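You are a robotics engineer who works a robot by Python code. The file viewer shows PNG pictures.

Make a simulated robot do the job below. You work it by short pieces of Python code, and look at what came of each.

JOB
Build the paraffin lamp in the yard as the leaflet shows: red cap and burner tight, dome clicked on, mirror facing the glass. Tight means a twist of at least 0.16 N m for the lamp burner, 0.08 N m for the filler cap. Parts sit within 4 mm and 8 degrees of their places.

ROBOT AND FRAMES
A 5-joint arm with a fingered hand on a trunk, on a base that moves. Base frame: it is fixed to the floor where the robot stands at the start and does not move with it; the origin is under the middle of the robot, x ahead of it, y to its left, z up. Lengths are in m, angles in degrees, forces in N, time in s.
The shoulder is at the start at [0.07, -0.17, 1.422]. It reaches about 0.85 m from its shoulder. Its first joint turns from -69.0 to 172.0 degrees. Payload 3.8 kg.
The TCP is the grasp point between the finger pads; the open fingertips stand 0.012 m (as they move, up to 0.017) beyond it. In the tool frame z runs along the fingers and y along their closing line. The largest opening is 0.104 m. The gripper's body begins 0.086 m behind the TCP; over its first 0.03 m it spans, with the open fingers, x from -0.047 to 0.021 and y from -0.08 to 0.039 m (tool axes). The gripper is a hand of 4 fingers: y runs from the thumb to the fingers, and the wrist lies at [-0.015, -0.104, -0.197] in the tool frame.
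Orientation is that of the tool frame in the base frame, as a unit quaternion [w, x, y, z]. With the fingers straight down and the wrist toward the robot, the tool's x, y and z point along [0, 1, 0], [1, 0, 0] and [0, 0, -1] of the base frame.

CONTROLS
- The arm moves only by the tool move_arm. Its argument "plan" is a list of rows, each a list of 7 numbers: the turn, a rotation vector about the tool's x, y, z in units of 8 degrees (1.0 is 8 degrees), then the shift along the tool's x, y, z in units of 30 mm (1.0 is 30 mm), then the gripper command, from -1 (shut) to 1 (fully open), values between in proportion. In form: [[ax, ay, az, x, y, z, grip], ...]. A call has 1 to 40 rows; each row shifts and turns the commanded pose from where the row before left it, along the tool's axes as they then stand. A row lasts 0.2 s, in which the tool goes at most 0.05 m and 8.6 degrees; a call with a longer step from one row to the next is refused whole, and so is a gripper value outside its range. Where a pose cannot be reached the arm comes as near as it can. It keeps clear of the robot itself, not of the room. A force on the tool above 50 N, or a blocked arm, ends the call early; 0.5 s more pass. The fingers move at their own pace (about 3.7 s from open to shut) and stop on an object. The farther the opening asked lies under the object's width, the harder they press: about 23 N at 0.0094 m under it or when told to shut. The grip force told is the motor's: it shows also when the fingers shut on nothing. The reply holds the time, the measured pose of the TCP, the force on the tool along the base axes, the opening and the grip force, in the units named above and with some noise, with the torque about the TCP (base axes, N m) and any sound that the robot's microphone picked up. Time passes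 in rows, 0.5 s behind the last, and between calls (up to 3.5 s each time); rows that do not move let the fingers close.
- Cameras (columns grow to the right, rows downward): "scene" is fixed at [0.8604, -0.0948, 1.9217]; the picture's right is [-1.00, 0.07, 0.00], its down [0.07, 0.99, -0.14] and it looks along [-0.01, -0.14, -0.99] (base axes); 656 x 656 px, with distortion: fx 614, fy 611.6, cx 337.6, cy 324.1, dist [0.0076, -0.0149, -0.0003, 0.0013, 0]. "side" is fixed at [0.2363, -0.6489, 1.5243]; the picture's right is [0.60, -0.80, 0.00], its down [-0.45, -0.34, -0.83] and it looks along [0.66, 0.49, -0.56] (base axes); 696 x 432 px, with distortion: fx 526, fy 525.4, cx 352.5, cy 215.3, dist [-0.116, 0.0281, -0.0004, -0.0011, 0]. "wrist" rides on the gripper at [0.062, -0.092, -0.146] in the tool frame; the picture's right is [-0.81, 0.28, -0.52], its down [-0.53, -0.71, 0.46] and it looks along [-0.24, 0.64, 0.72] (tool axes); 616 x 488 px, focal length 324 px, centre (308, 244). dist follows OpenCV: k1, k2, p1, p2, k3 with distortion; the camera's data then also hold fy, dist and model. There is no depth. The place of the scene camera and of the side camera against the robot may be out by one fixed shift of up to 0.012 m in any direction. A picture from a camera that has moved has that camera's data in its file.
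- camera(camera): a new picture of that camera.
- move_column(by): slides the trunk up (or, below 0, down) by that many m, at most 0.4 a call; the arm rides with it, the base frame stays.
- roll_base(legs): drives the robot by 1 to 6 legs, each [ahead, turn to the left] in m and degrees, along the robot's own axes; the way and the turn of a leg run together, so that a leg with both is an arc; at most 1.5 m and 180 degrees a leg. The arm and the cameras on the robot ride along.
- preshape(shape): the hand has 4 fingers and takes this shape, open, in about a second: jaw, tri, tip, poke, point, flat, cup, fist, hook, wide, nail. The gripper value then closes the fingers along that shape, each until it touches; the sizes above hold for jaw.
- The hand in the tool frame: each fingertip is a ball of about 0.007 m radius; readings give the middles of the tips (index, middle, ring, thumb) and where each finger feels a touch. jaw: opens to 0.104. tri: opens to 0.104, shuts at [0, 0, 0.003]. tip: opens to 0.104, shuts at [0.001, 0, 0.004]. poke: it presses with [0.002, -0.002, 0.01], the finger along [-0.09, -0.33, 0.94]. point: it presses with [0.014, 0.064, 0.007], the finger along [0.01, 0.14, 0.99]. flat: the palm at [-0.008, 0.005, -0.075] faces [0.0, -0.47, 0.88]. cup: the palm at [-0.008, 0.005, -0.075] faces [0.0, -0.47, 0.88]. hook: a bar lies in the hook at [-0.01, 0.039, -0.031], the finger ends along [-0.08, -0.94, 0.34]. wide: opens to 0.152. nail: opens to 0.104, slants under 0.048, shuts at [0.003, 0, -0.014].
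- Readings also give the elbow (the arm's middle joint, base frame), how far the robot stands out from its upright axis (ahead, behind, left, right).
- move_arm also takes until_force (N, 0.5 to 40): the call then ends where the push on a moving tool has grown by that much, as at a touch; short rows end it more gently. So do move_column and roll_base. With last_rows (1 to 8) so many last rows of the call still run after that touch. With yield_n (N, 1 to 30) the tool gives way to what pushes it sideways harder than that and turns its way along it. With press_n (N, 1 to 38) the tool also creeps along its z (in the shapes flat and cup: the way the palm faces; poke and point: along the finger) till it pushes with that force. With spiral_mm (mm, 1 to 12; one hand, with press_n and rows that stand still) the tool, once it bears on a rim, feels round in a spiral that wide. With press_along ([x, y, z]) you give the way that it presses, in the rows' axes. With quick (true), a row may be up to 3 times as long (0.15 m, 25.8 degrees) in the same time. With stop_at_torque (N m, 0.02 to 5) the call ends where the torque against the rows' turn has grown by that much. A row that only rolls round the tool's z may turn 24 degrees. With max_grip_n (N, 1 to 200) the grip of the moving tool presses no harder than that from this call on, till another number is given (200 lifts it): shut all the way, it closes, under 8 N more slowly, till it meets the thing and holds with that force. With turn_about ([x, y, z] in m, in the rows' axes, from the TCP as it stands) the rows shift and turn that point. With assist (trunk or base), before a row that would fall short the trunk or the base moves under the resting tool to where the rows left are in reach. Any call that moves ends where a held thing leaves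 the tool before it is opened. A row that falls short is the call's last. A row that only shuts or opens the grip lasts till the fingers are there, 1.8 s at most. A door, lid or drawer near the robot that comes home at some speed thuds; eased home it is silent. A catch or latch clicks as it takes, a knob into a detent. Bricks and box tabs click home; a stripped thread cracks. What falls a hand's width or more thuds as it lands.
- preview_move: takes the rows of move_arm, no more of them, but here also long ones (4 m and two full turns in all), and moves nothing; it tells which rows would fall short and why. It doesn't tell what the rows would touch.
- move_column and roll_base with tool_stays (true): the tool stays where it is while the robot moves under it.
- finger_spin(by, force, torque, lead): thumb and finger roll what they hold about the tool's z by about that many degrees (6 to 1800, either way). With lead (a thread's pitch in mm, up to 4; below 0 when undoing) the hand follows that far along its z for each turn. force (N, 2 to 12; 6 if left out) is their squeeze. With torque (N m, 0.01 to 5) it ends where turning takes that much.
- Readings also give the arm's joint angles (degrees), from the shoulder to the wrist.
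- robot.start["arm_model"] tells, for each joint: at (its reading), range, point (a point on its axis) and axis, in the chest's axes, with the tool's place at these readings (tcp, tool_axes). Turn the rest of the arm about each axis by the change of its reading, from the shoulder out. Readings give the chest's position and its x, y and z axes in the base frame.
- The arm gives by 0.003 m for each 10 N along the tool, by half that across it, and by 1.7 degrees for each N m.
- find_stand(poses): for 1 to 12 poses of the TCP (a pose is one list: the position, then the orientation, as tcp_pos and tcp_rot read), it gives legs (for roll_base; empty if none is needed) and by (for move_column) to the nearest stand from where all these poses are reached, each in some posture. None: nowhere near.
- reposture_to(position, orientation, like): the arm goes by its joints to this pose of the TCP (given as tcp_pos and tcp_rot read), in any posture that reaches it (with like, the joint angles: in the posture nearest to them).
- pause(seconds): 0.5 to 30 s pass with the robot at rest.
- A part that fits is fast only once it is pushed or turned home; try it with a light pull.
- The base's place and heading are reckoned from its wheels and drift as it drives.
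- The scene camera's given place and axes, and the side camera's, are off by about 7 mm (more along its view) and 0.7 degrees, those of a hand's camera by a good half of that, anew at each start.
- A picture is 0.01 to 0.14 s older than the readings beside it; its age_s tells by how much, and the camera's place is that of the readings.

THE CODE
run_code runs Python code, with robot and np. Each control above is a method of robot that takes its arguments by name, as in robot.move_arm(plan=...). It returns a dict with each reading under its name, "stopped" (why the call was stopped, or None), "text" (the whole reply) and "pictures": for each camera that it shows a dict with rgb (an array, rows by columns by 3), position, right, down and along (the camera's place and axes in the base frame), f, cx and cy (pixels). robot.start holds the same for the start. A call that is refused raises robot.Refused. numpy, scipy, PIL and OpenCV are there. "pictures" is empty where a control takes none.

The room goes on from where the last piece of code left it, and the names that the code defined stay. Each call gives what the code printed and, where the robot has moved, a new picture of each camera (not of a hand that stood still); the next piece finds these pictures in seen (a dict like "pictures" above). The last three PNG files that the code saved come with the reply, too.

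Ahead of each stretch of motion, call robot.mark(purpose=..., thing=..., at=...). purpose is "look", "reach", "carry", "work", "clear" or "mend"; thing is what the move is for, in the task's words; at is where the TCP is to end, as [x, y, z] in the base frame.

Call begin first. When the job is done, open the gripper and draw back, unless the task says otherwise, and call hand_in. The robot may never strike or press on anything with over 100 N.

Request:
begin()

```text
The code runs in /workdir/runs/start0.
t: 0.0
tcp_pos: [0.4332, -0.4472, 1.0289]
tcp_rot: [0.0, 0.707, 0.707, 0.0]
wrist_force: [0.3, 0.1, 0.0]
ft_torque: [-0.02, -0.01, -0.03]
finger_gap: 0.1036
gripper_force: 0.1
shape: jaw
fingertips: [[0.0055, 0.0578, 0.0032], [-0.0109, 0.0591, 0.0048], [-0.0286, 0.0589, 0.0001], [0.0, -0.06, 0.0021]]
joint angles: [-53.0, 106.8, 0.0, 102.8, 0.0, -12.8, 106.8]
elbow: [0.165, -0.494, 1.4587]
trunk travel left (down, up): [-0.874, 0.066]
robot x, y, heading: [-0.0003, -0.0027, -0.1]
stands out: [0.509, 0.272, 0.309, 0.562]
chest position: [-0.0001, -0.0003, 1.4206]
chest axes: [[1.0, 0.0, 0.0], [0.0, 1.0, 0.0003], [0.0, -0.0003, 1.0]]
at 0 s; pictures: scene, wrist, side
```

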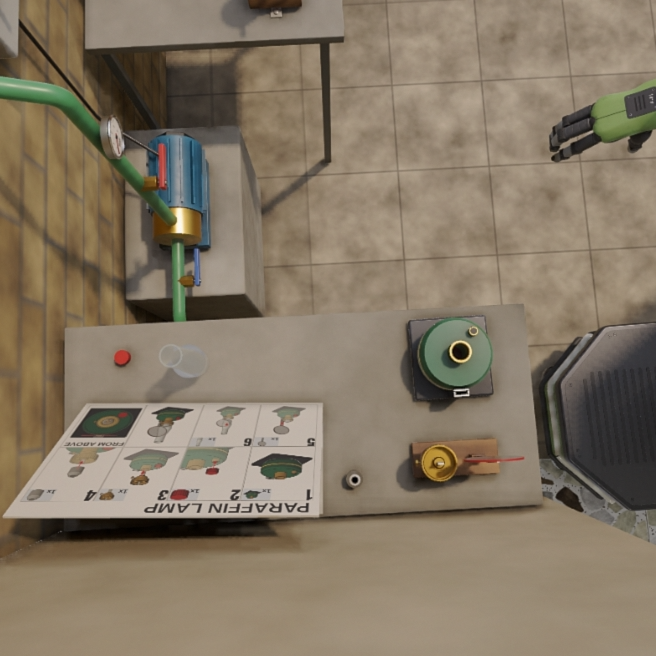

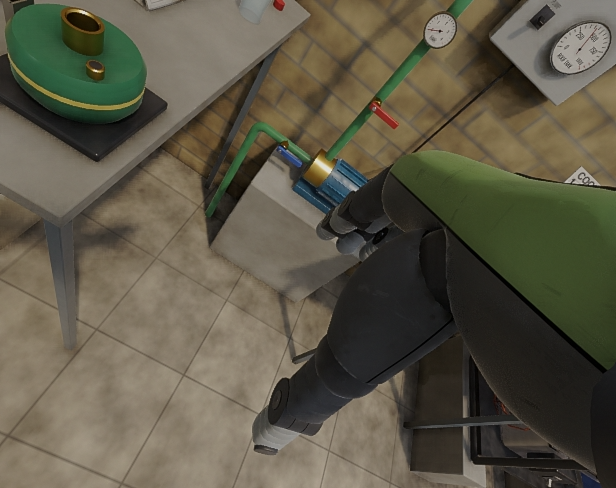

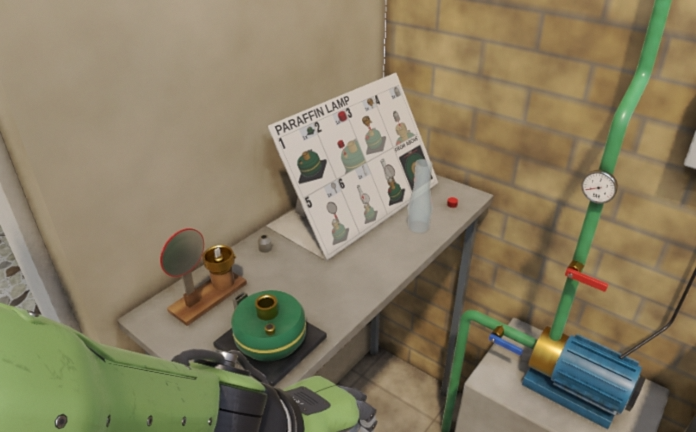

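```python
import cv2, json
from PIL import Image
print({k:(v if k not in('pictures',) else list(v.keys())) for k,v in robot.start.items()})
P=robot.start['pictures']
for k,v in P.items():
    print(k,{a:b for a,b in v.items() if a!='rgb'})
def crop(pic,x0,y0,x1,y1,s,name,rot=0):
    im=Image.fromarray(np.asarray(pic['rgb'] if isinstance(pic,dict) else pic).astype(np.uint8)).crop((x0,y0,x1,y1))
    im=im.resize((int((x1-x0)*s),int((y1-y0)*s)),Image.BICUBIC)
    if rot: im=im.rotate(rot,expand=True)
    im.save(name)
crop(P['scene'],0,390,340,530,4,'a.png',180)
crop(P['side'],260,60,470,270,5,'b.png')
crop(P['scene'],330,300,550,510,5,'c.png')
```

```text
{'stopped': None, 'text': 't: 0.0\ntcp_pos: [0.4332, -0.4472, 1.0289]\ntcp_rot: [0.0, 0.707, 0.707, 0.0]\nwrist_force: [0.3, 0.1, 0.0]\nft_torque: [-0.02, -0.01, -0.03]\nfinger_gap: 0.1036\ngripper_force: 0.1\nshape: jaw\nfingertips: [[0.0055, 0.0578, 0.0032], [-0.0109, 0.0591, 0.0048], [-0.0286, 0.0589, 0.0001], [0.0, -0.06, 0.0021]]\njoint angles: [-53.0, 106.8, 0.0, 102.8, 0.0, -12.8, 106.8]\nelbow: [0.165, -0.494, 1.4587]\ntrunk travel left (down, up): [-0.874, 0.066]\nrobot x, y, heading: [-0.0003, -0.0027, -0.1]\nstands out: [0.509, 0.272, 0.309, 0.562]\nchest position: [-0.0001, -0.0003, 1.4206]\nchest axes: [[1.0, 0.0, 0.0], [0.0, 1.0, 0.0003], [0.0, -0.0003, 1.0]]', 't': 0.0, 'tcp_pos': [0.4332, -0.4472, 1.0289], 'tcp_rot': [0.0, 0.707, 0.707, 0.0], 'wrist_force': [0.3, 0.1, 0.0], 'ft_torque': [-0.02, -0.01, -0.03], 'finger_gap': 0.1036, 'gripper_force': 0.1, 'shape': 'jaw', 'fingertips': [[0.0055, 0.0578, 0.0032], [-0.0109, 0.0591, 0.0048], [-0.0286, 0.0589, 0.0001], [0.0, -0.06, 0.0021]], 'joint angles': [-53.0, 106.8, 0.0, 102.8, 0.0, -12.8, 106.8], 'elbow': [0.165, -0.494, 1.4587], 'trunk travel left (down,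 up)': [-0.874, 0.066], 'robot x, y, heading': [-0.0003, -0.0027, -0.1], 'stands out': [0.509, 0.272, 0.309, 0.562], 'chest position': [-0.0001, -0.0003, 1.4206], 'chest axes': [[1.0, 0.0, 0.0], [0.0, 1.0, 0.0003], [0.0, -0.0003, 1.0]], 'pictures': ['scene', 'wrist', 'side'], 'arm_model': {'at': [-53.0, 106.83, 0.0, 102.83, 0.0, -12.83, 106.84], 'range': [[-66.0, 170.0], [-23.0, 147.0], [0.0, 0.0], [2.0, 144.0], [0.0, 0.0], [-115.0, 115.0], [-172.0, 172.0]], 'point': [[0.07, -0.1, 0.0001], [0.07, -0.1692, 0.0001], [0.0935, -0.2667, 0.0179], [0.1663, -0.4941, 0.0357], [0.2255, -0.5025, -0.0387], [0.3287, -0.4616, -0.1962], [0.3618, -0.4616, -0.2401]], 'axis': [[0.0, -1.0, 0.0003], [-0.6019, 0.0002, 0.7986], [0.0, 0.0, 0.0], [0.7644, 0.2897, 0.576], [0.0, 0.0, 0.0], [0.7644, 0.2897, 0.576], [0.6019, -0.0003, -0.7986]], 'slides': [False, False, False, False, False, False, False], 'tcp': [0.4332, -0.4467, -0.3935], 'tool_axes': [[0.0001, 1.0, -0.0003], [1.0, -0.0001, 0.0001], [0.0001, -0.0003, -1.0]]}}
scene {'position': array([ 0.8604, -0.0948,  1.9217]), 'right': array([-0.9977,  0.0684,  0.    ]), 'down': array([ 0.0677,  0.9882, -0.1374]), 'along': array([-0.0094, -0.1371, -0.9905]), 'f': 614.0, 'cx': 337.6, 'cy': 324.1, 'fy': 611.6, 'dist': array([ 0.0076, -0.0149, -0.0003,  0.0013,  0.    ]), 'model': 'radial', 'age_s': 0.039}
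wrist {'position': array([ 0.3405, -0.3845,  1.1742]), 'right': array([ 0.2757, -0.8107,  0.5165]), 'down': array([-0.7138, -0.5325, -0.4548]), 'along': array([ 0.6437, -0.2434, -0.7256]), 'f': 323.6, 'cx': 308.0, 'cy': 244.0, 'age_s': 0.03}
side {'position': array([ 0.2363, -0.6489,  1.5243]), 'right': array([ 0.599 , -0.8007,  0.    ]), 'down': array([-0.4521, -0.3382, -0.8254]), 'along': array([ 0.6609,  0.4944, -0.5646]), 'f': 526.0, 'cx': 352.5, 'cy': 215.3, 'fy': 525.4, 'dist': array([-0.116 ,  0.0281, -0.0004, -0.0011,  0.    ]), 'model': 'radial', 'age_s': 0.046}
at 0 s; pictures: a.png, b.png, c.png
```

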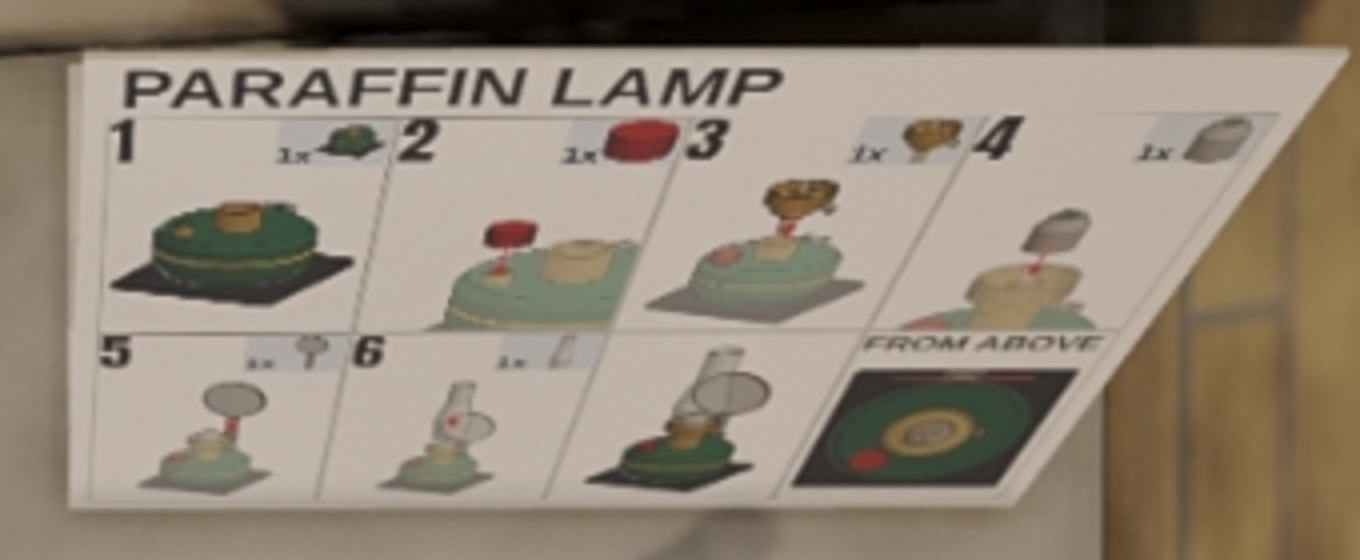

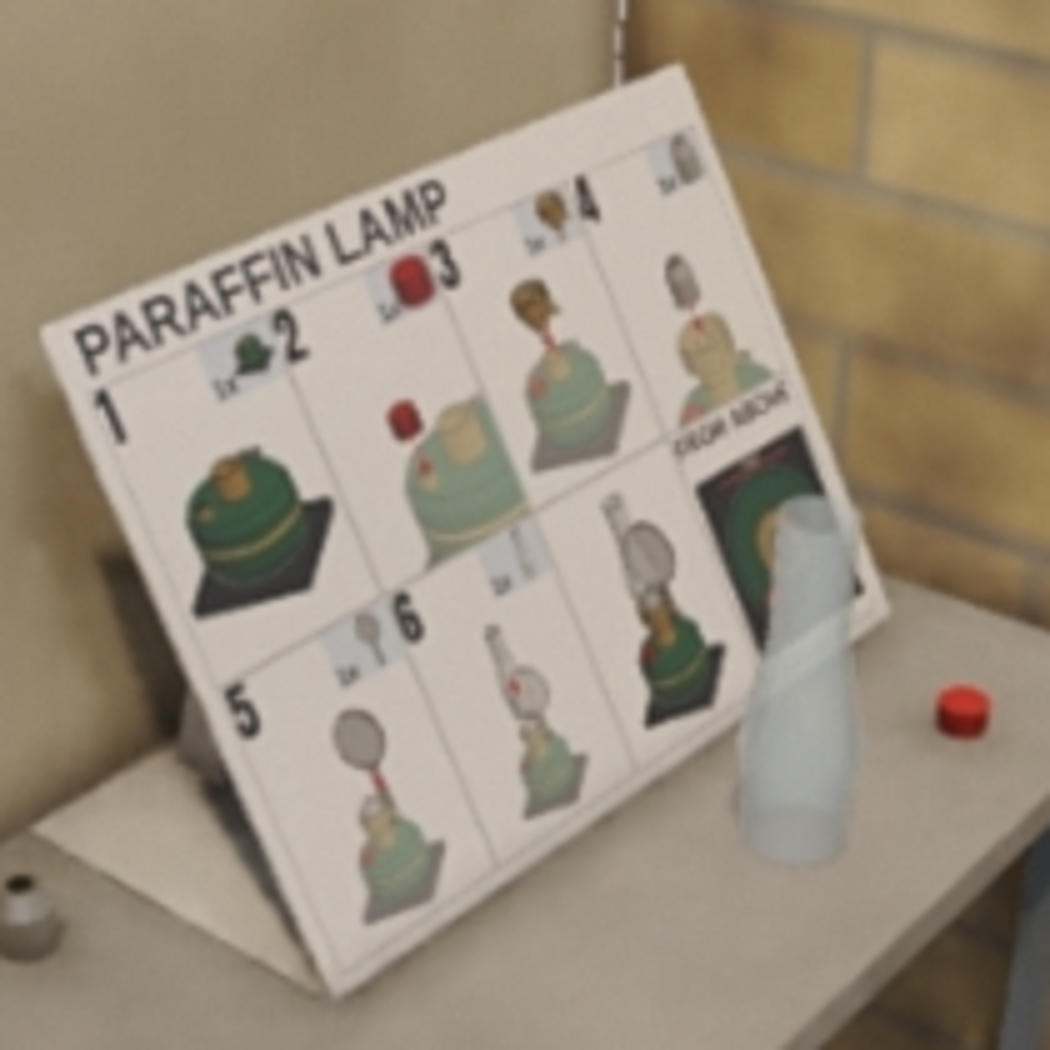

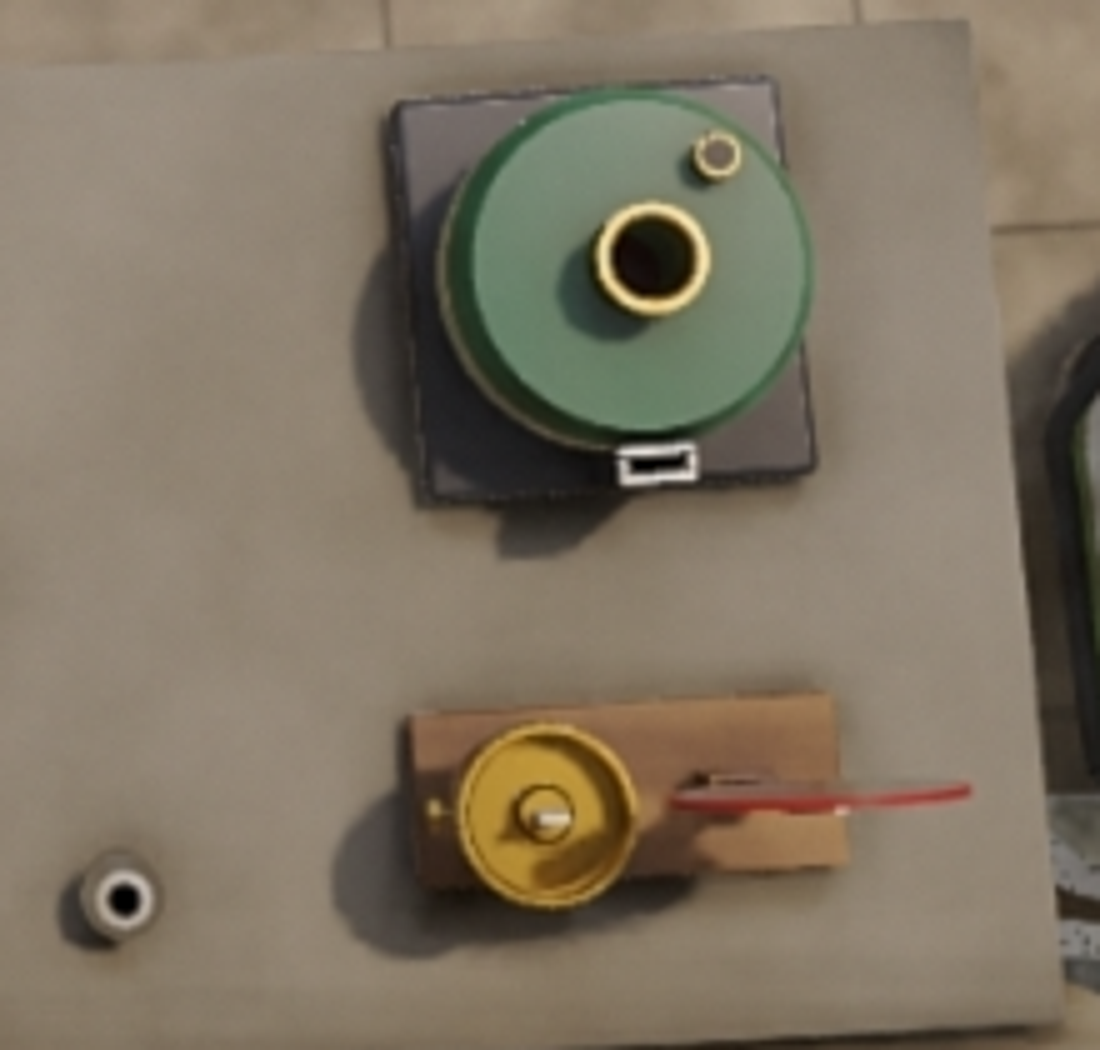

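```python
def avgpic(cam,n=6):
    ps=[robot.camera(camera=cam)['pictures'][cam] for _ in range(n)]
    p=dict(ps[-1]); p['rgb']=np.mean([np.asarray(q['rgb'],float) for q in ps],0).round().astype(np.uint8); return p
S0=avgpic('scene');D0=avgpic('side');W0=avgpic('wrist')
def KD(p):
    K=np.array([[p['f'],0,p['cx']],[0,p.get('fy',p['f']),p['cy']],[0,0,1.]])
    return K,np.array(p.get('dist',np.zeros(5)),float)
def Rcam(p):
    R=np.array([p['right'],p['down'],p['along']],float)
    u,_,vt=np.linalg.svd(R); return u@vt
def proj(p,X):
    X=np.atleast_2d(np.array(X,float));K,d=KD(p)
    Xc=(X-np.array(p['position']))@Rcam(p).T
    return cv2.projectPoints(Xc,np.zeros(3),np.zeros(3),K,d)[0].reshape(-1,2)
def ray(p,uv):
    K,d=KD(p); n=cv2.undistortPoints(np.array([[uv]],float),K,d).ravel()
    v=Rcam(p).T@np.array([n[0],n[1],1]); return np.array(p['position'],float),v/np.linalg.norm(v)
def onz(p,uv,z):
    o,v=ray(p,uv); return o+v*(z-o[2])/v[2]
def tri(*obs):
    A=np.zeros((3,3));b=np.zeros(3);rs=[ray(p,uv) for p,uv in obs]
    for o,v in rs:
        M=np.eye(3)-np.outer(v,v);A+=M;b+=M@o
    X=np.linalg.solve(A,b)
    return X,[round(float(np.linalg.norm(np.cross(X-o,v))),4) for o,v in rs]
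from PIL import ImageDraw
def gcrop(pic,x0,y0,x1,y1,s,name,step=10,pts=None,gamma=1.0):
    a=np.asarray(pic['rgb']).astype(float)
    a=(255*(a/255)**gamma).astype(np.uint8)
    im=Image.fromarray(a).crop((x0,y0,x1,y1)).resize((int((x1-x0)*s),int((y1-y0)*s)),Image.BICUBIC)
    d=ImageDraw.Draw(im)
    for x in range((x0//step+1)*step,x1,step):
        X=(x-x0+.5)*s; d.line([(X,0),(X,8)],fill=(255,255,0)); d.text((X-8,10),str(x),fill=(255,255,0))
        for y in range((y0//step+1)*step,y1,step):
            Y=(y-y0+.5)*s; d.point([(X,Y),(X+1,Y),(X-1,Y),(X,Y+1),(X,Y-1)],fill=(0,255,255))
    for y in range((y0//step+1)*step,y1,step):
        Y=(y-y0+.5)*s; d.line([(0,Y),(8,Y)],fill=(255,255,0)); d.text((10,Y-5),str(y),fill=(255,255,0))
    if pts is not None:
        for u,v in pts:
            X=(u-x0+.5)*s;Y=(v-y0+.5)*s; d.ellipse([X-1,Y-1,X+1,Y+1],fill=(255,0,255))
    im.save(name)
gcrop(D0,150,215,290,335,8,'a.png')
gcrop(D0,205,275,335,395,8,'b.png')
gcrop(W0,0,0,180,170,6,'c.png')
```

```text
at 0 s; pictures: a.png, b.png, c.png
```

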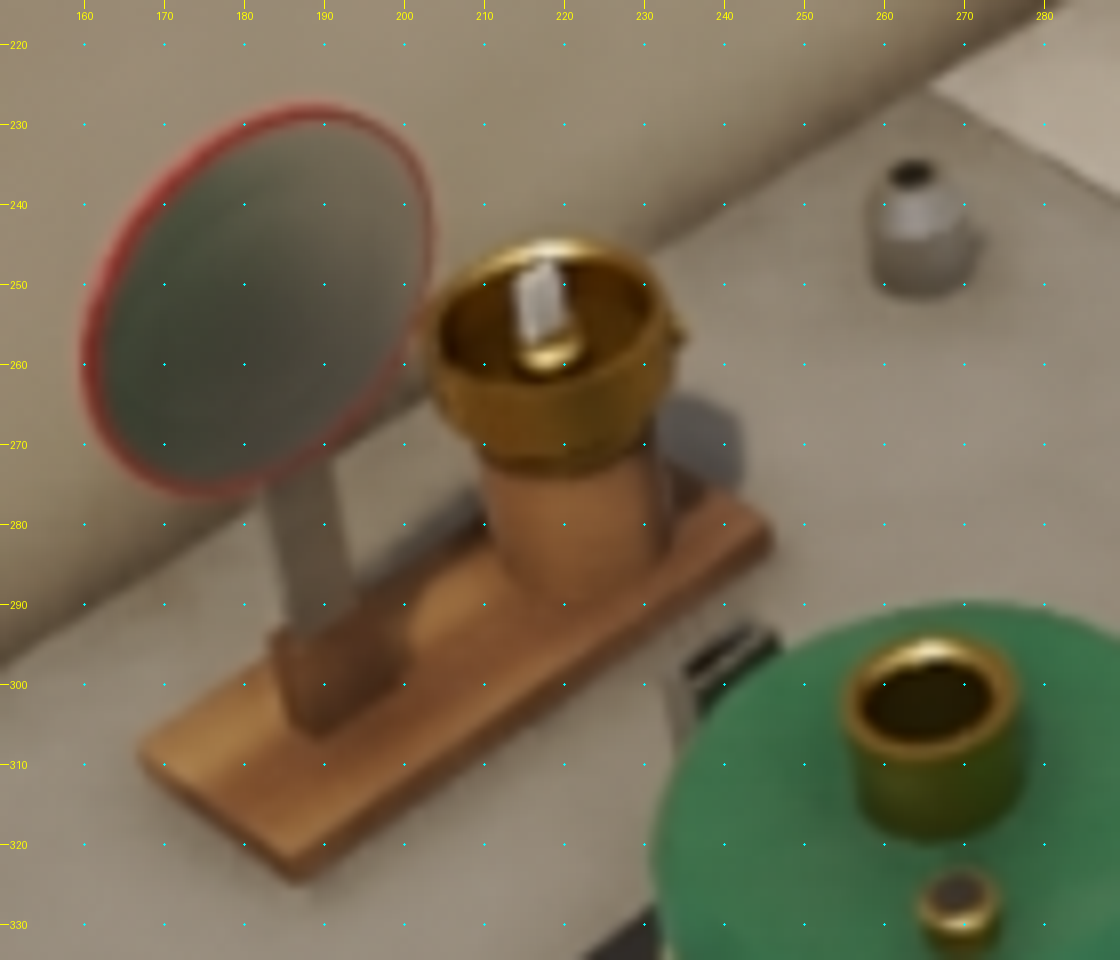

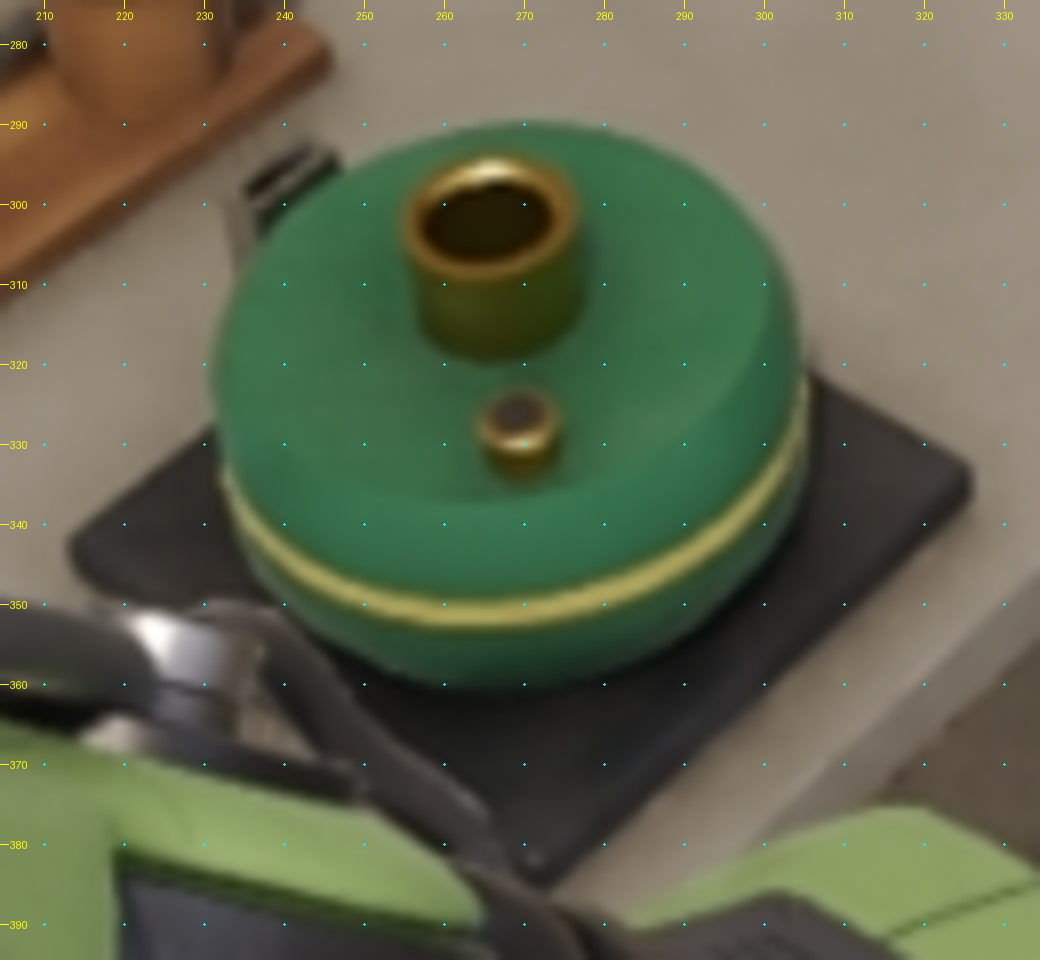

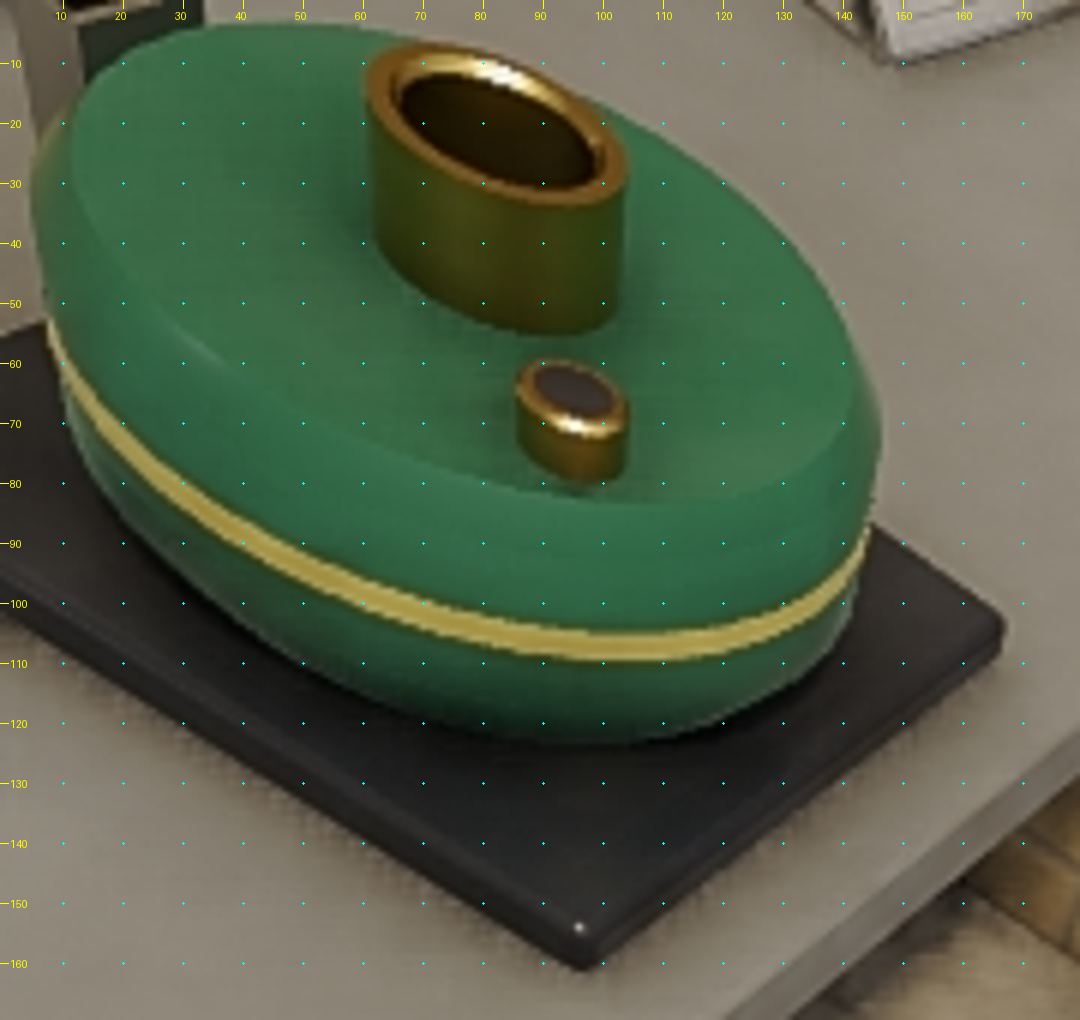

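```python
gcrop(S0,400,300,530,410,9,'a.png')
gcrop(S0,335,425,545,520,7,'b.png')
gcrop(S0,60,315,220,410,8,'c.png')
```

```text
at 0 s; pictures: a.png, b.png, c.png
```

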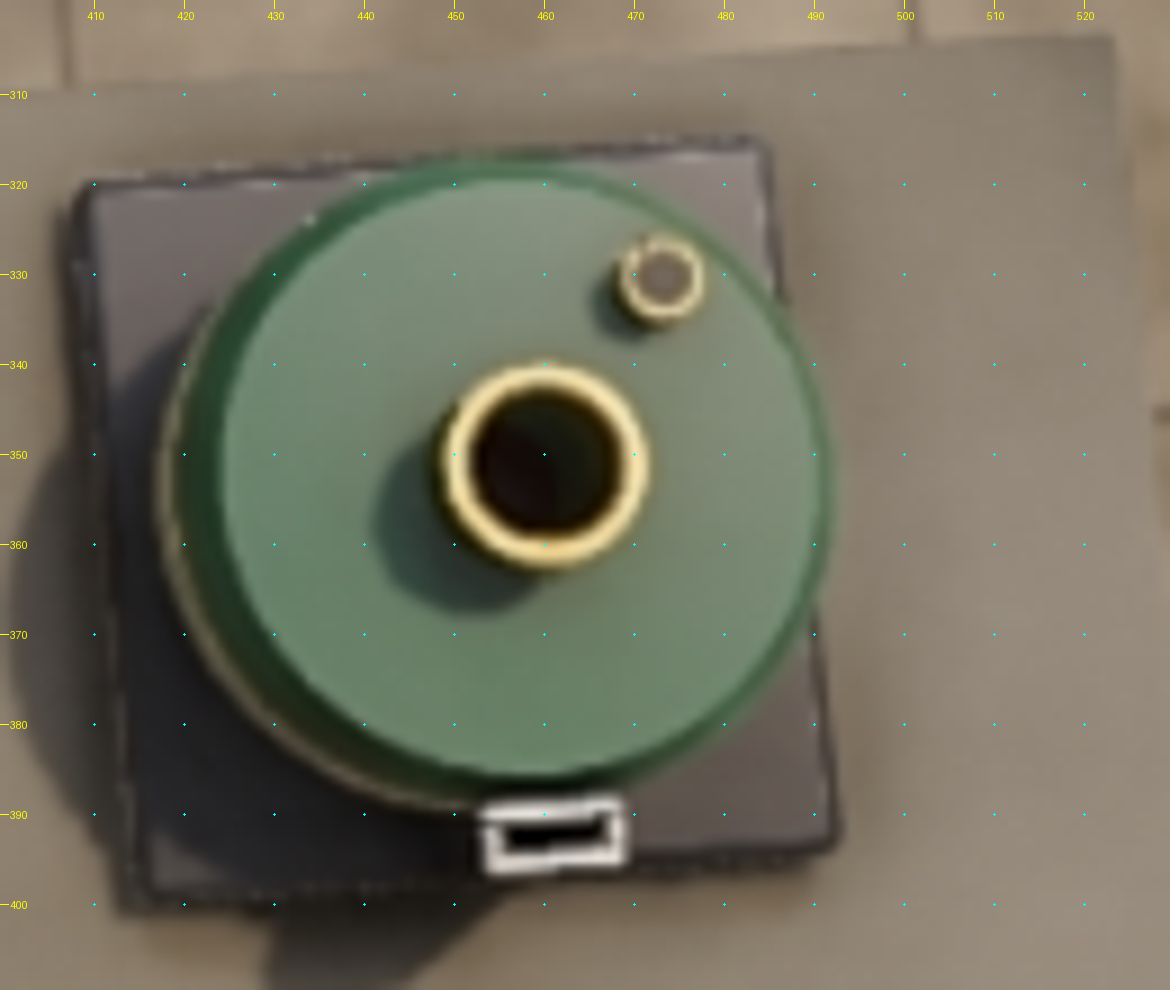

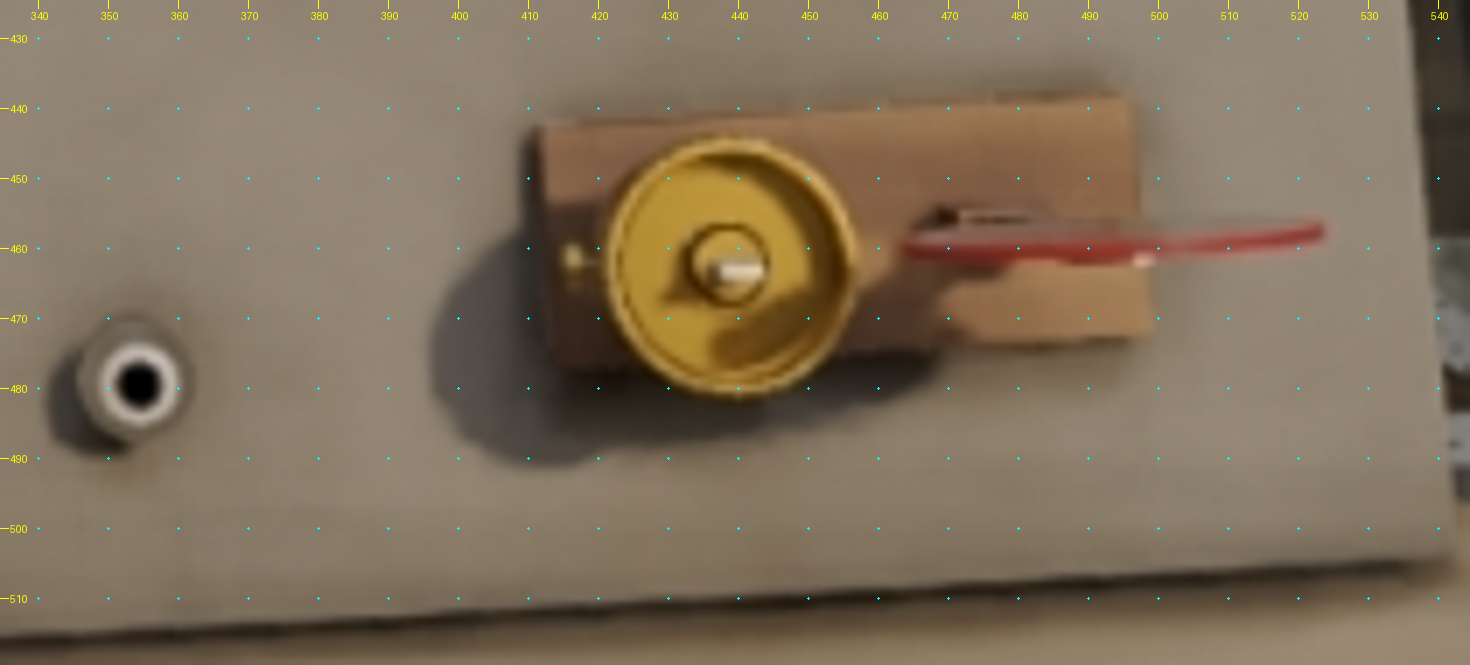

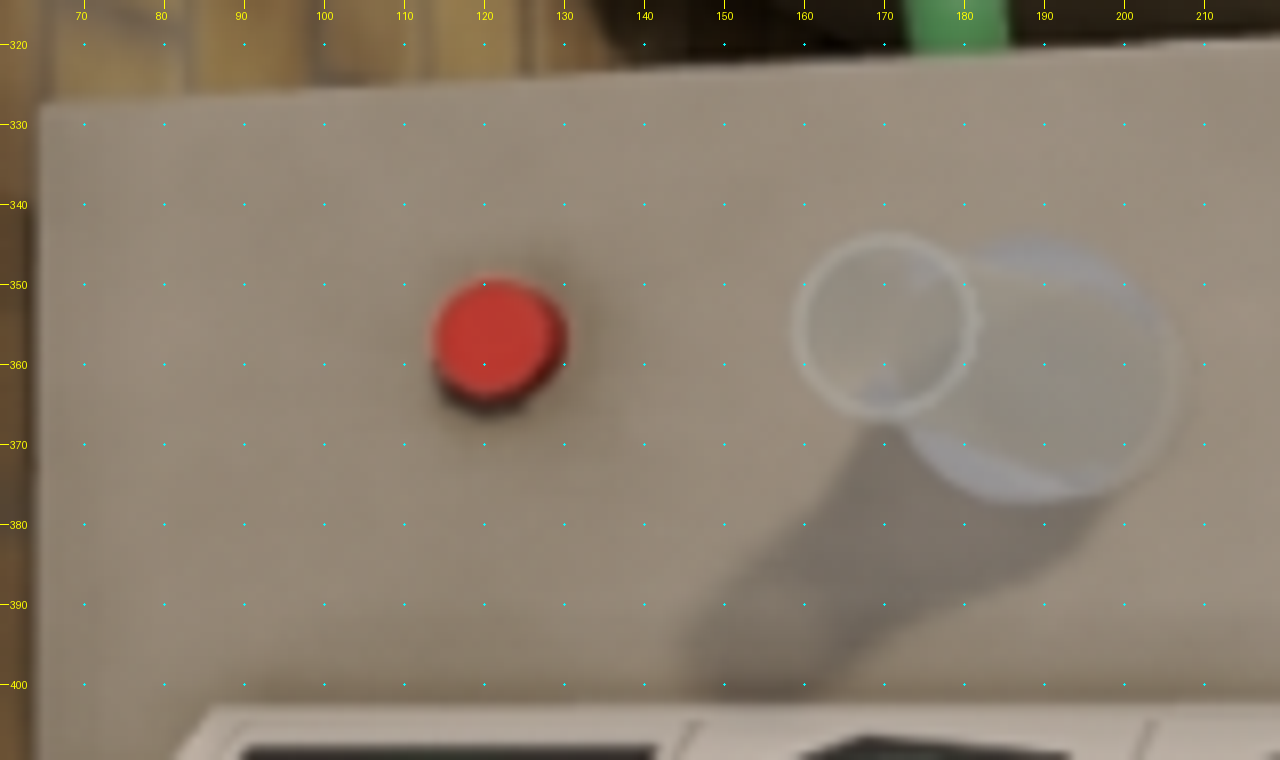

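```python
gcrop(D0,390,145,505,245,10,'a.png')
gcrop(W0,220,0,330,60,10,'b.png')
gcrop(W0,0,140,140,260,7,'c.png')
```

```text
at 0 s; pictures: a.png, b.png, c.png
```

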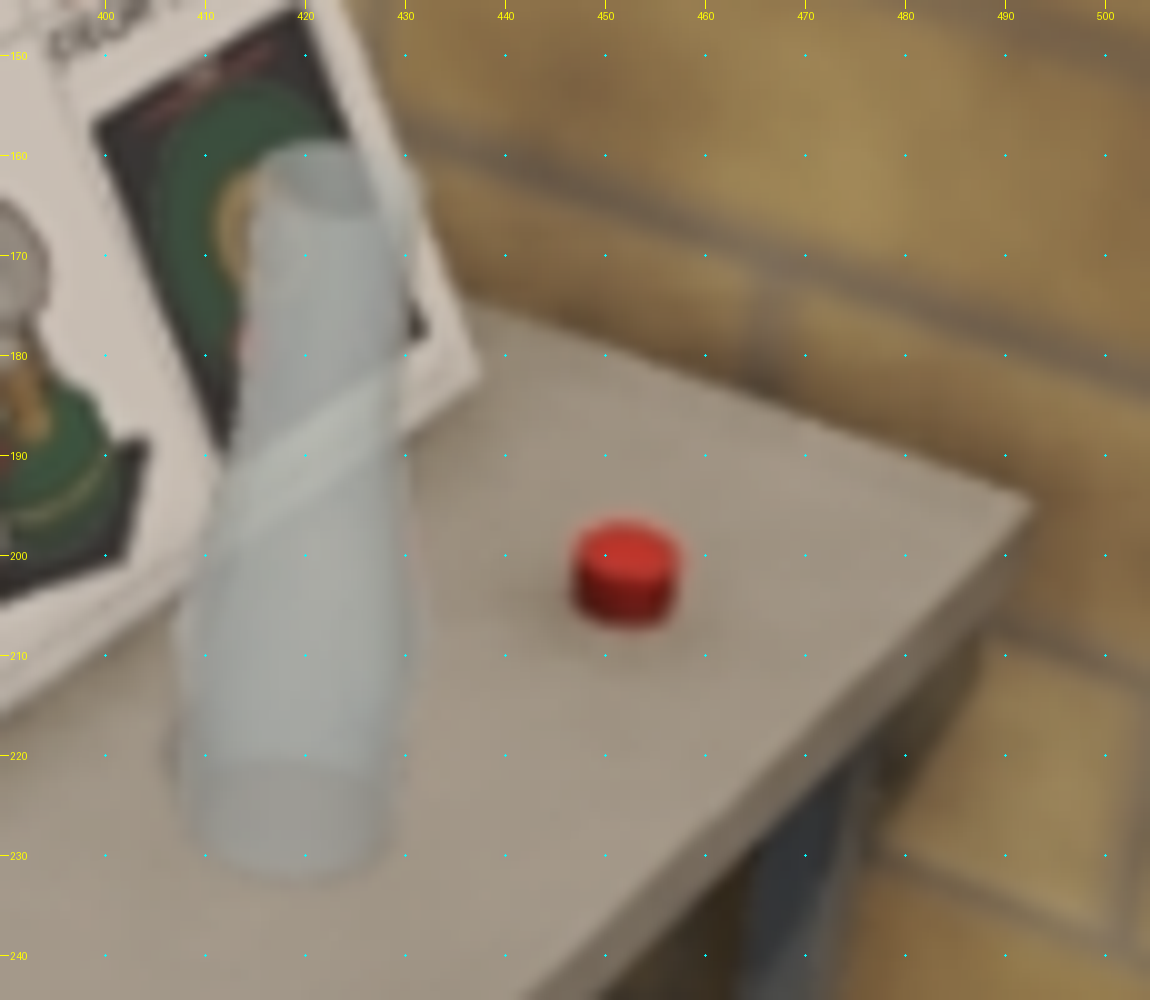

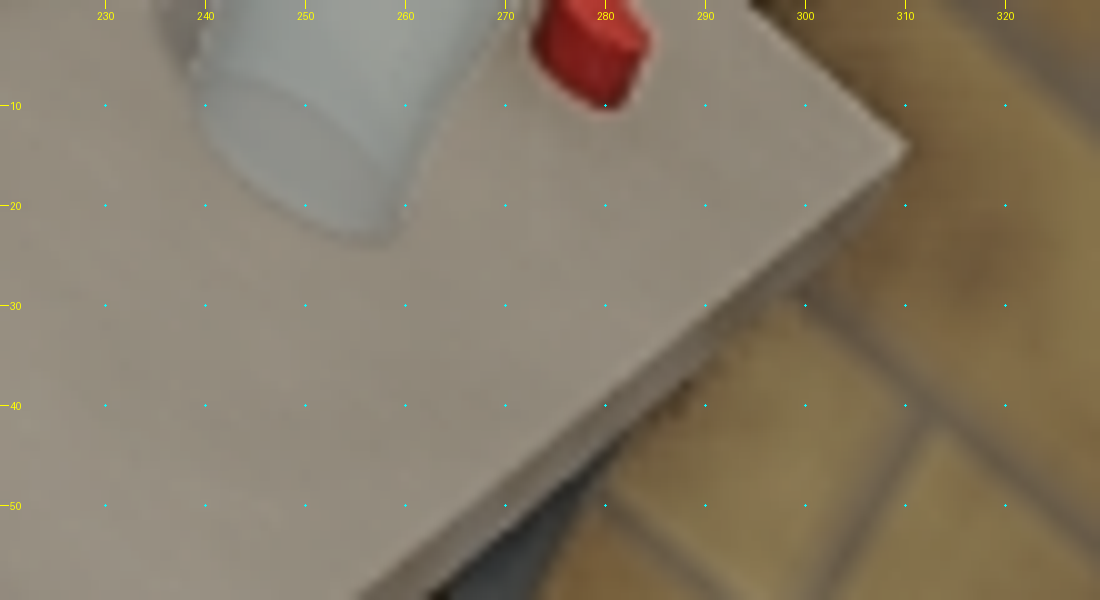

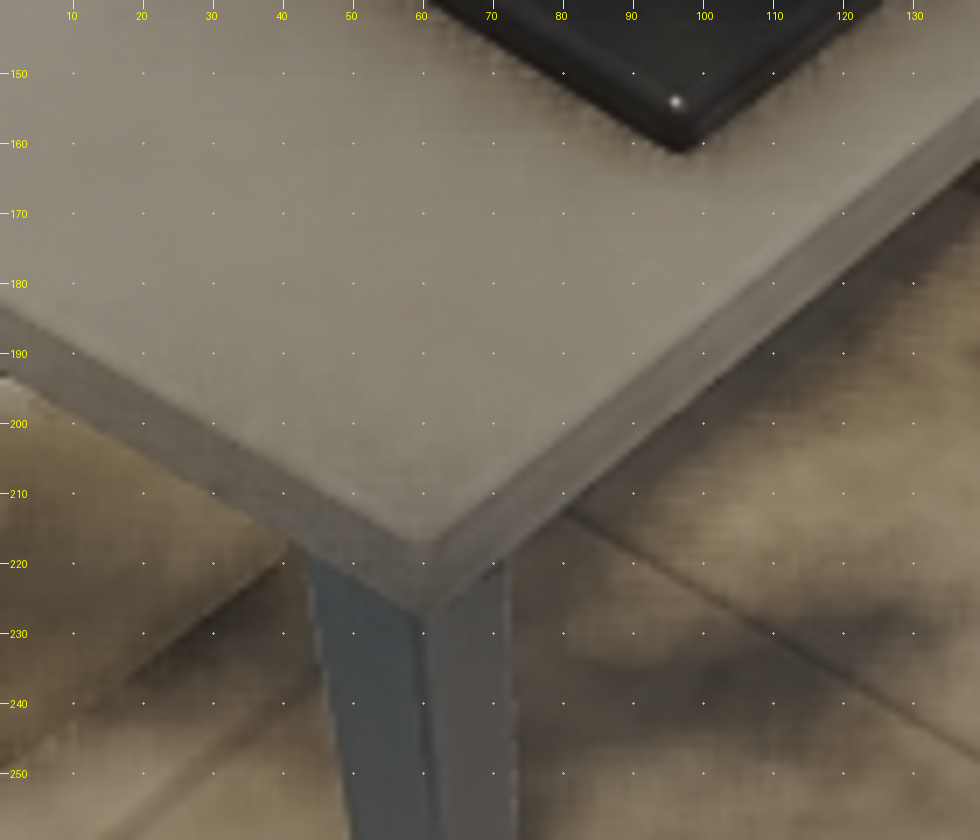

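```python
F={
'neck':dict(s=(460.1,351.2),d=(265.8,301.8),w=(82.3,20.3)),
'filler':dict(s=(473.1,330.5),d=(269.3,326.8),w=(94.9,65.0)),
'captop':dict(s=(121.0,356.8),d=(452.1,199.8)),
'capbot':dict(d=(451.8,204.6),w=(277.5,6.0)),
'glasstop':dict(s=(170.1,355.2),d=(423.2,162.4)),
'glassbot':dict(d=(418.2,226.6),w=(249.6,15.7)),
'dometop':dict(s=(354.4,479.4),d=(263.3,236.1)),
'burnerrim':dict(s=(439.3,462.6),d=(217.8,253.7)),
'wick':dict(s=(440.5,463.2),d=(216.2,248.2)),
'socket':dict(s=(461.1,392.2),d=(240.2,296.5)),
'mirror':dict(s=(491,459),d=(181.7,252)),
'tcFR':dict(s=(64.2,327.4),d=(493,194.8),w=(310.5,14.0)),
'tcNR':dict(s=(523.4,303.5),w=(60.3,217.3)),
'tcNL':dict(s=(541.5,504.5),d=(118,319.5)),
'plateNR':dict(s=(484,315.5),d=(271.5,382),w=(96.2,154.5)),
'plateFR':dict(s=(409.5,320.2),d=(325,333.2),w=(166,102.5)),
'woodNR':dict(s=(496,437.8),d=(186,321.3)),
'woodNL':dict(s=(499.3,472.6),d=(166.7,308)),
'woodFR':dict(s=(411.5,442.6),d=(246,280)),
}
C={'s':S0,'d':D0,'w':W0}
for k,v in F.items():
    X,e=tri(*[(C[c],uv) for c,uv in v.items()]); print(k,X.round(4),e)
    if len(v)==3:
        for a,b in('sd','sw'):
            X,e=tri((C[a],v[a]),(C[b],v[b]));print('     ',a+b,X.round(4),e)
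```

```text
neck [ 0.6501 -0.1667  0.9268] [0.0093, 0.0035, 0.007]
      sd [ 0.6521 -0.17    0.9306] [0.0059, 0.0059]
      sw [ 0.6505 -0.168   0.9244] [0.008, 0.008]
filler [ 0.6223 -0.2003  0.9129] [0.0098, 0.0039, 0.0071]
      sd [ 0.6244 -0.2035  0.9171] [0.0063, 0.0063]
      sw [ 0.6227 -0.2018  0.9101] [0.0082, 0.0082]
captop [ 1.2317 -0.2084  0.8448] [0.004, 0.004]
capbot [ 1.2201 -0.2109  0.8363] [0.0008, 0.0008]
glasstop [ 1.1051 -0.1894  0.9957] [0.0041, 0.0041]
glassbot [ 1.0988 -0.1907  0.8314] [0.0017, 0.0017]
dometop [0.8367 0.0281 0.8649] [0.0052, 0.0052]
burnerrim [0.6999 0.0051 0.9153] [0.0051, 0.0051]
wick [0.6996 0.0053 0.9284] [0.0057, 0.0057]
socket [ 0.652  -0.1047  0.9051] [0.0053, 0.0053]
mirror [0.6272 0.0013 0.9666] [0.0071, 0.0071]
tcFR [ 1.3378 -0.2711  0.8295] [0.0032, 0.0048, 0.0019]
      sd [ 1.3378 -0.2701  0.8293] [0.004, 0.004]
      sw [ 1.3404 -0.2732  0.829 ] [0.0004, 0.0004]
tcNR [ 0.5056 -0.2547  0.821 ] [0.0089, 0.0089]
tcNL [0.5178 0.0952 0.8315] [0.005, 0.005]
plateNR [ 0.583  -0.2336  0.8402] [0.0106, 0.0045, 0.0077]
      sd [ 0.5856 -0.2367  0.8455] [0.0068, 0.0068]
      sw [ 0.5834 -0.2353  0.8359] [0.0088, 0.0088]
plateFR [ 0.7172 -0.2345  0.8397] [0.0096, 0.0045, 0.006]
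      sd [ 0.7182 -0.2372  0.8445] [0.0066, 0.0066]
      sw [ 0.7184 -0.2364  0.8367] [0.0076, 0.0076]
woodNR [ 0.5871 -0.0231  0.8461] [0.0059, 0.0059]
woodNL [0.5875 0.0355 0.8435] [0.0051, 0.0051]
woodFR [ 0.7331 -0.0246  0.8431] [0.0056, 0.0056]
at 0 s; pictures: none, as the robot has not moved
```

```python
from scipy.spatial.transform import Rotation as Rot
from scipy.optimize import least_squares
AM=robot.start['arm_model']
JI=[0,1,3,5,6]
def fk(q5,full=False):
    q=np.zeros(7);q[JI]=q5
    R=np.eye(3);t=np.zeros(3);pts=[]
    for i in JI:
        a=np.array(AM['axis'][i]);a/=np.linalg.norm(a);p=np.array(AM['point'][i])
        pts.append(R@p+t)
        Ri=Rot.from_rotvec(a*np.radians(q[i]-AM['at'][i])).as_matrix()
        t=t+R@(p-Ri@p);R=R@Ri
    T=R@np.array(AM['tcp'])+t; Rt=R@np.array(AM['tool_axes']).T
    return (T,Rt,pts) if full else (T,Rt)
for plan in ([[0,0,0,0,0,1,1]]*8,[[0,0,0,0,0,-1,1]]*6,[[0,0,0,0,1,0,1]]*8,[[0,0,0,1,0,0,1]]*14,[[0,0,1,0,0,0,1]]*10,[[0,0,-1,0,0,0,1]]*10):
    r=robot.preview_move(plan=plan);print(plan[0],len(plan));print(r['text']);print()
print(r.keys())
print([m for m in dir(robot) if not m.startswith('_')])
```

```text
[0, 0, 0, 0, 0, 1, 1] 8
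would fall short: row 1, 2, 3, 4, 5, 6, 7, 8 (row 1: the arm can't take that pose from this posture; short by 0.029 m and 0.0 degrees; no clear posture reaches the last pose from here; with assist the robot looks for a place from which the rows are in reach)
fingertips at the last pose, as now bent (base frame): [[0.491, -0.441, 0.785], [0.492, -0.458, 0.784], [0.492, -0.475, 0.788], [0.374, -0.447, 0.786]]

[0, 0, 0, 0, 0, -1, 1] 6
would fall short: row 1, 2, 3, 4, 5, 6 (row 1: the arm can't take that pose from this posture; short by 0.03 m and 0.0 degrees; no clear posture reaches the last pose from here; it does with the base -0.2 m ahead and 0.0 to the left; with assist the robot looks for a place from which the rows are in reach)
fingertips at the last pose, as now bent (base frame): [[0.491, -0.441, 1.205], [0.492, -0.458, 1.204], [0.492, -0.475, 1.208], [0.374, -0.447, 1.206]]

[0, 0, 0, 0, 1, 0, 1] 8
would fall short: row 1, 2, 3, 4, 5, 6, 7, 8 (row 1: the arm can't take that pose from this posture; short by 0.028 m and 0.0 degrees; no clear posture reaches the last pose from here; with assist the robot looks for a place from which the rows are in reach)
fingertips at the last pose, as now bent (base frame): [[0.731, -0.441, 1.025], [0.732, -0.458, 1.024], [0.732, -0.475, 1.028], [0.614, -0.447, 1.026]]

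[0, 0, 0, 1, 0, 0, 1] 14
would fall short: row 1, 2, 3, 4, 5, 6, 7, 8, 9, 10, 11, 12, 13, 14 (row 1: the arm can't take that pose from this posture; short by 0.011 m and 0.0 degrees; no clear posture reaches the last pose from here; with assist the robot looks for a place from which the rows are in reach)
fingertips at the last pose, as now bent (base frame): [[0.491, -0.021, 1.025], [0.492, -0.038, 1.024], [0.492, -0.055, 1.028], [0.374, -0.027, 1.026]]

[0, 0, 1, 0, 0, 0, 1] 10
would fall short: row 2, 3, 4, 5, 6, 7, 8, 9, 10 (row 2: the arm can't take that pose from this posture; short by 0.002 m and 8.0 degrees; no clear posture reaches the last pose from here; with assist the robot looks for a place from which the rows are in reach)
fingertips at the last pose, as now bent (base frame): [[0.449, -0.503, 1.025], [0.433, -0.507, 1.024], [0.416, -0.51, 1.028], [0.423, -0.389, 1.026]]

[0, 0, -1, 0, 0, 0, 1] 10
would fall short: row 2, 3, 4, 5, 6, 7, 8, 9, 10 (row 2: the arm can't take that pose from this posture; short by 0.002 m and 8.0 degrees; the last pose is in reach with the trunk moved by -0.5 m; with assist the robot looks for a place from which the rows are in reach)
fingertips at the last pose, as now bent (base frame): [[0.437, -0.389, 1.025], [0.454, -0.391, 1.024], [0.471, -0.394, 1.028], [0.423, -0.505, 1.026]]

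dict_keys(['stopped', 'text', 'would fall short', 'fingertips at the last pose, as now bent (base frame)', 'pictures'])
['Refused', 'start']
at 0 s; pictures: scene, wrist, side
```

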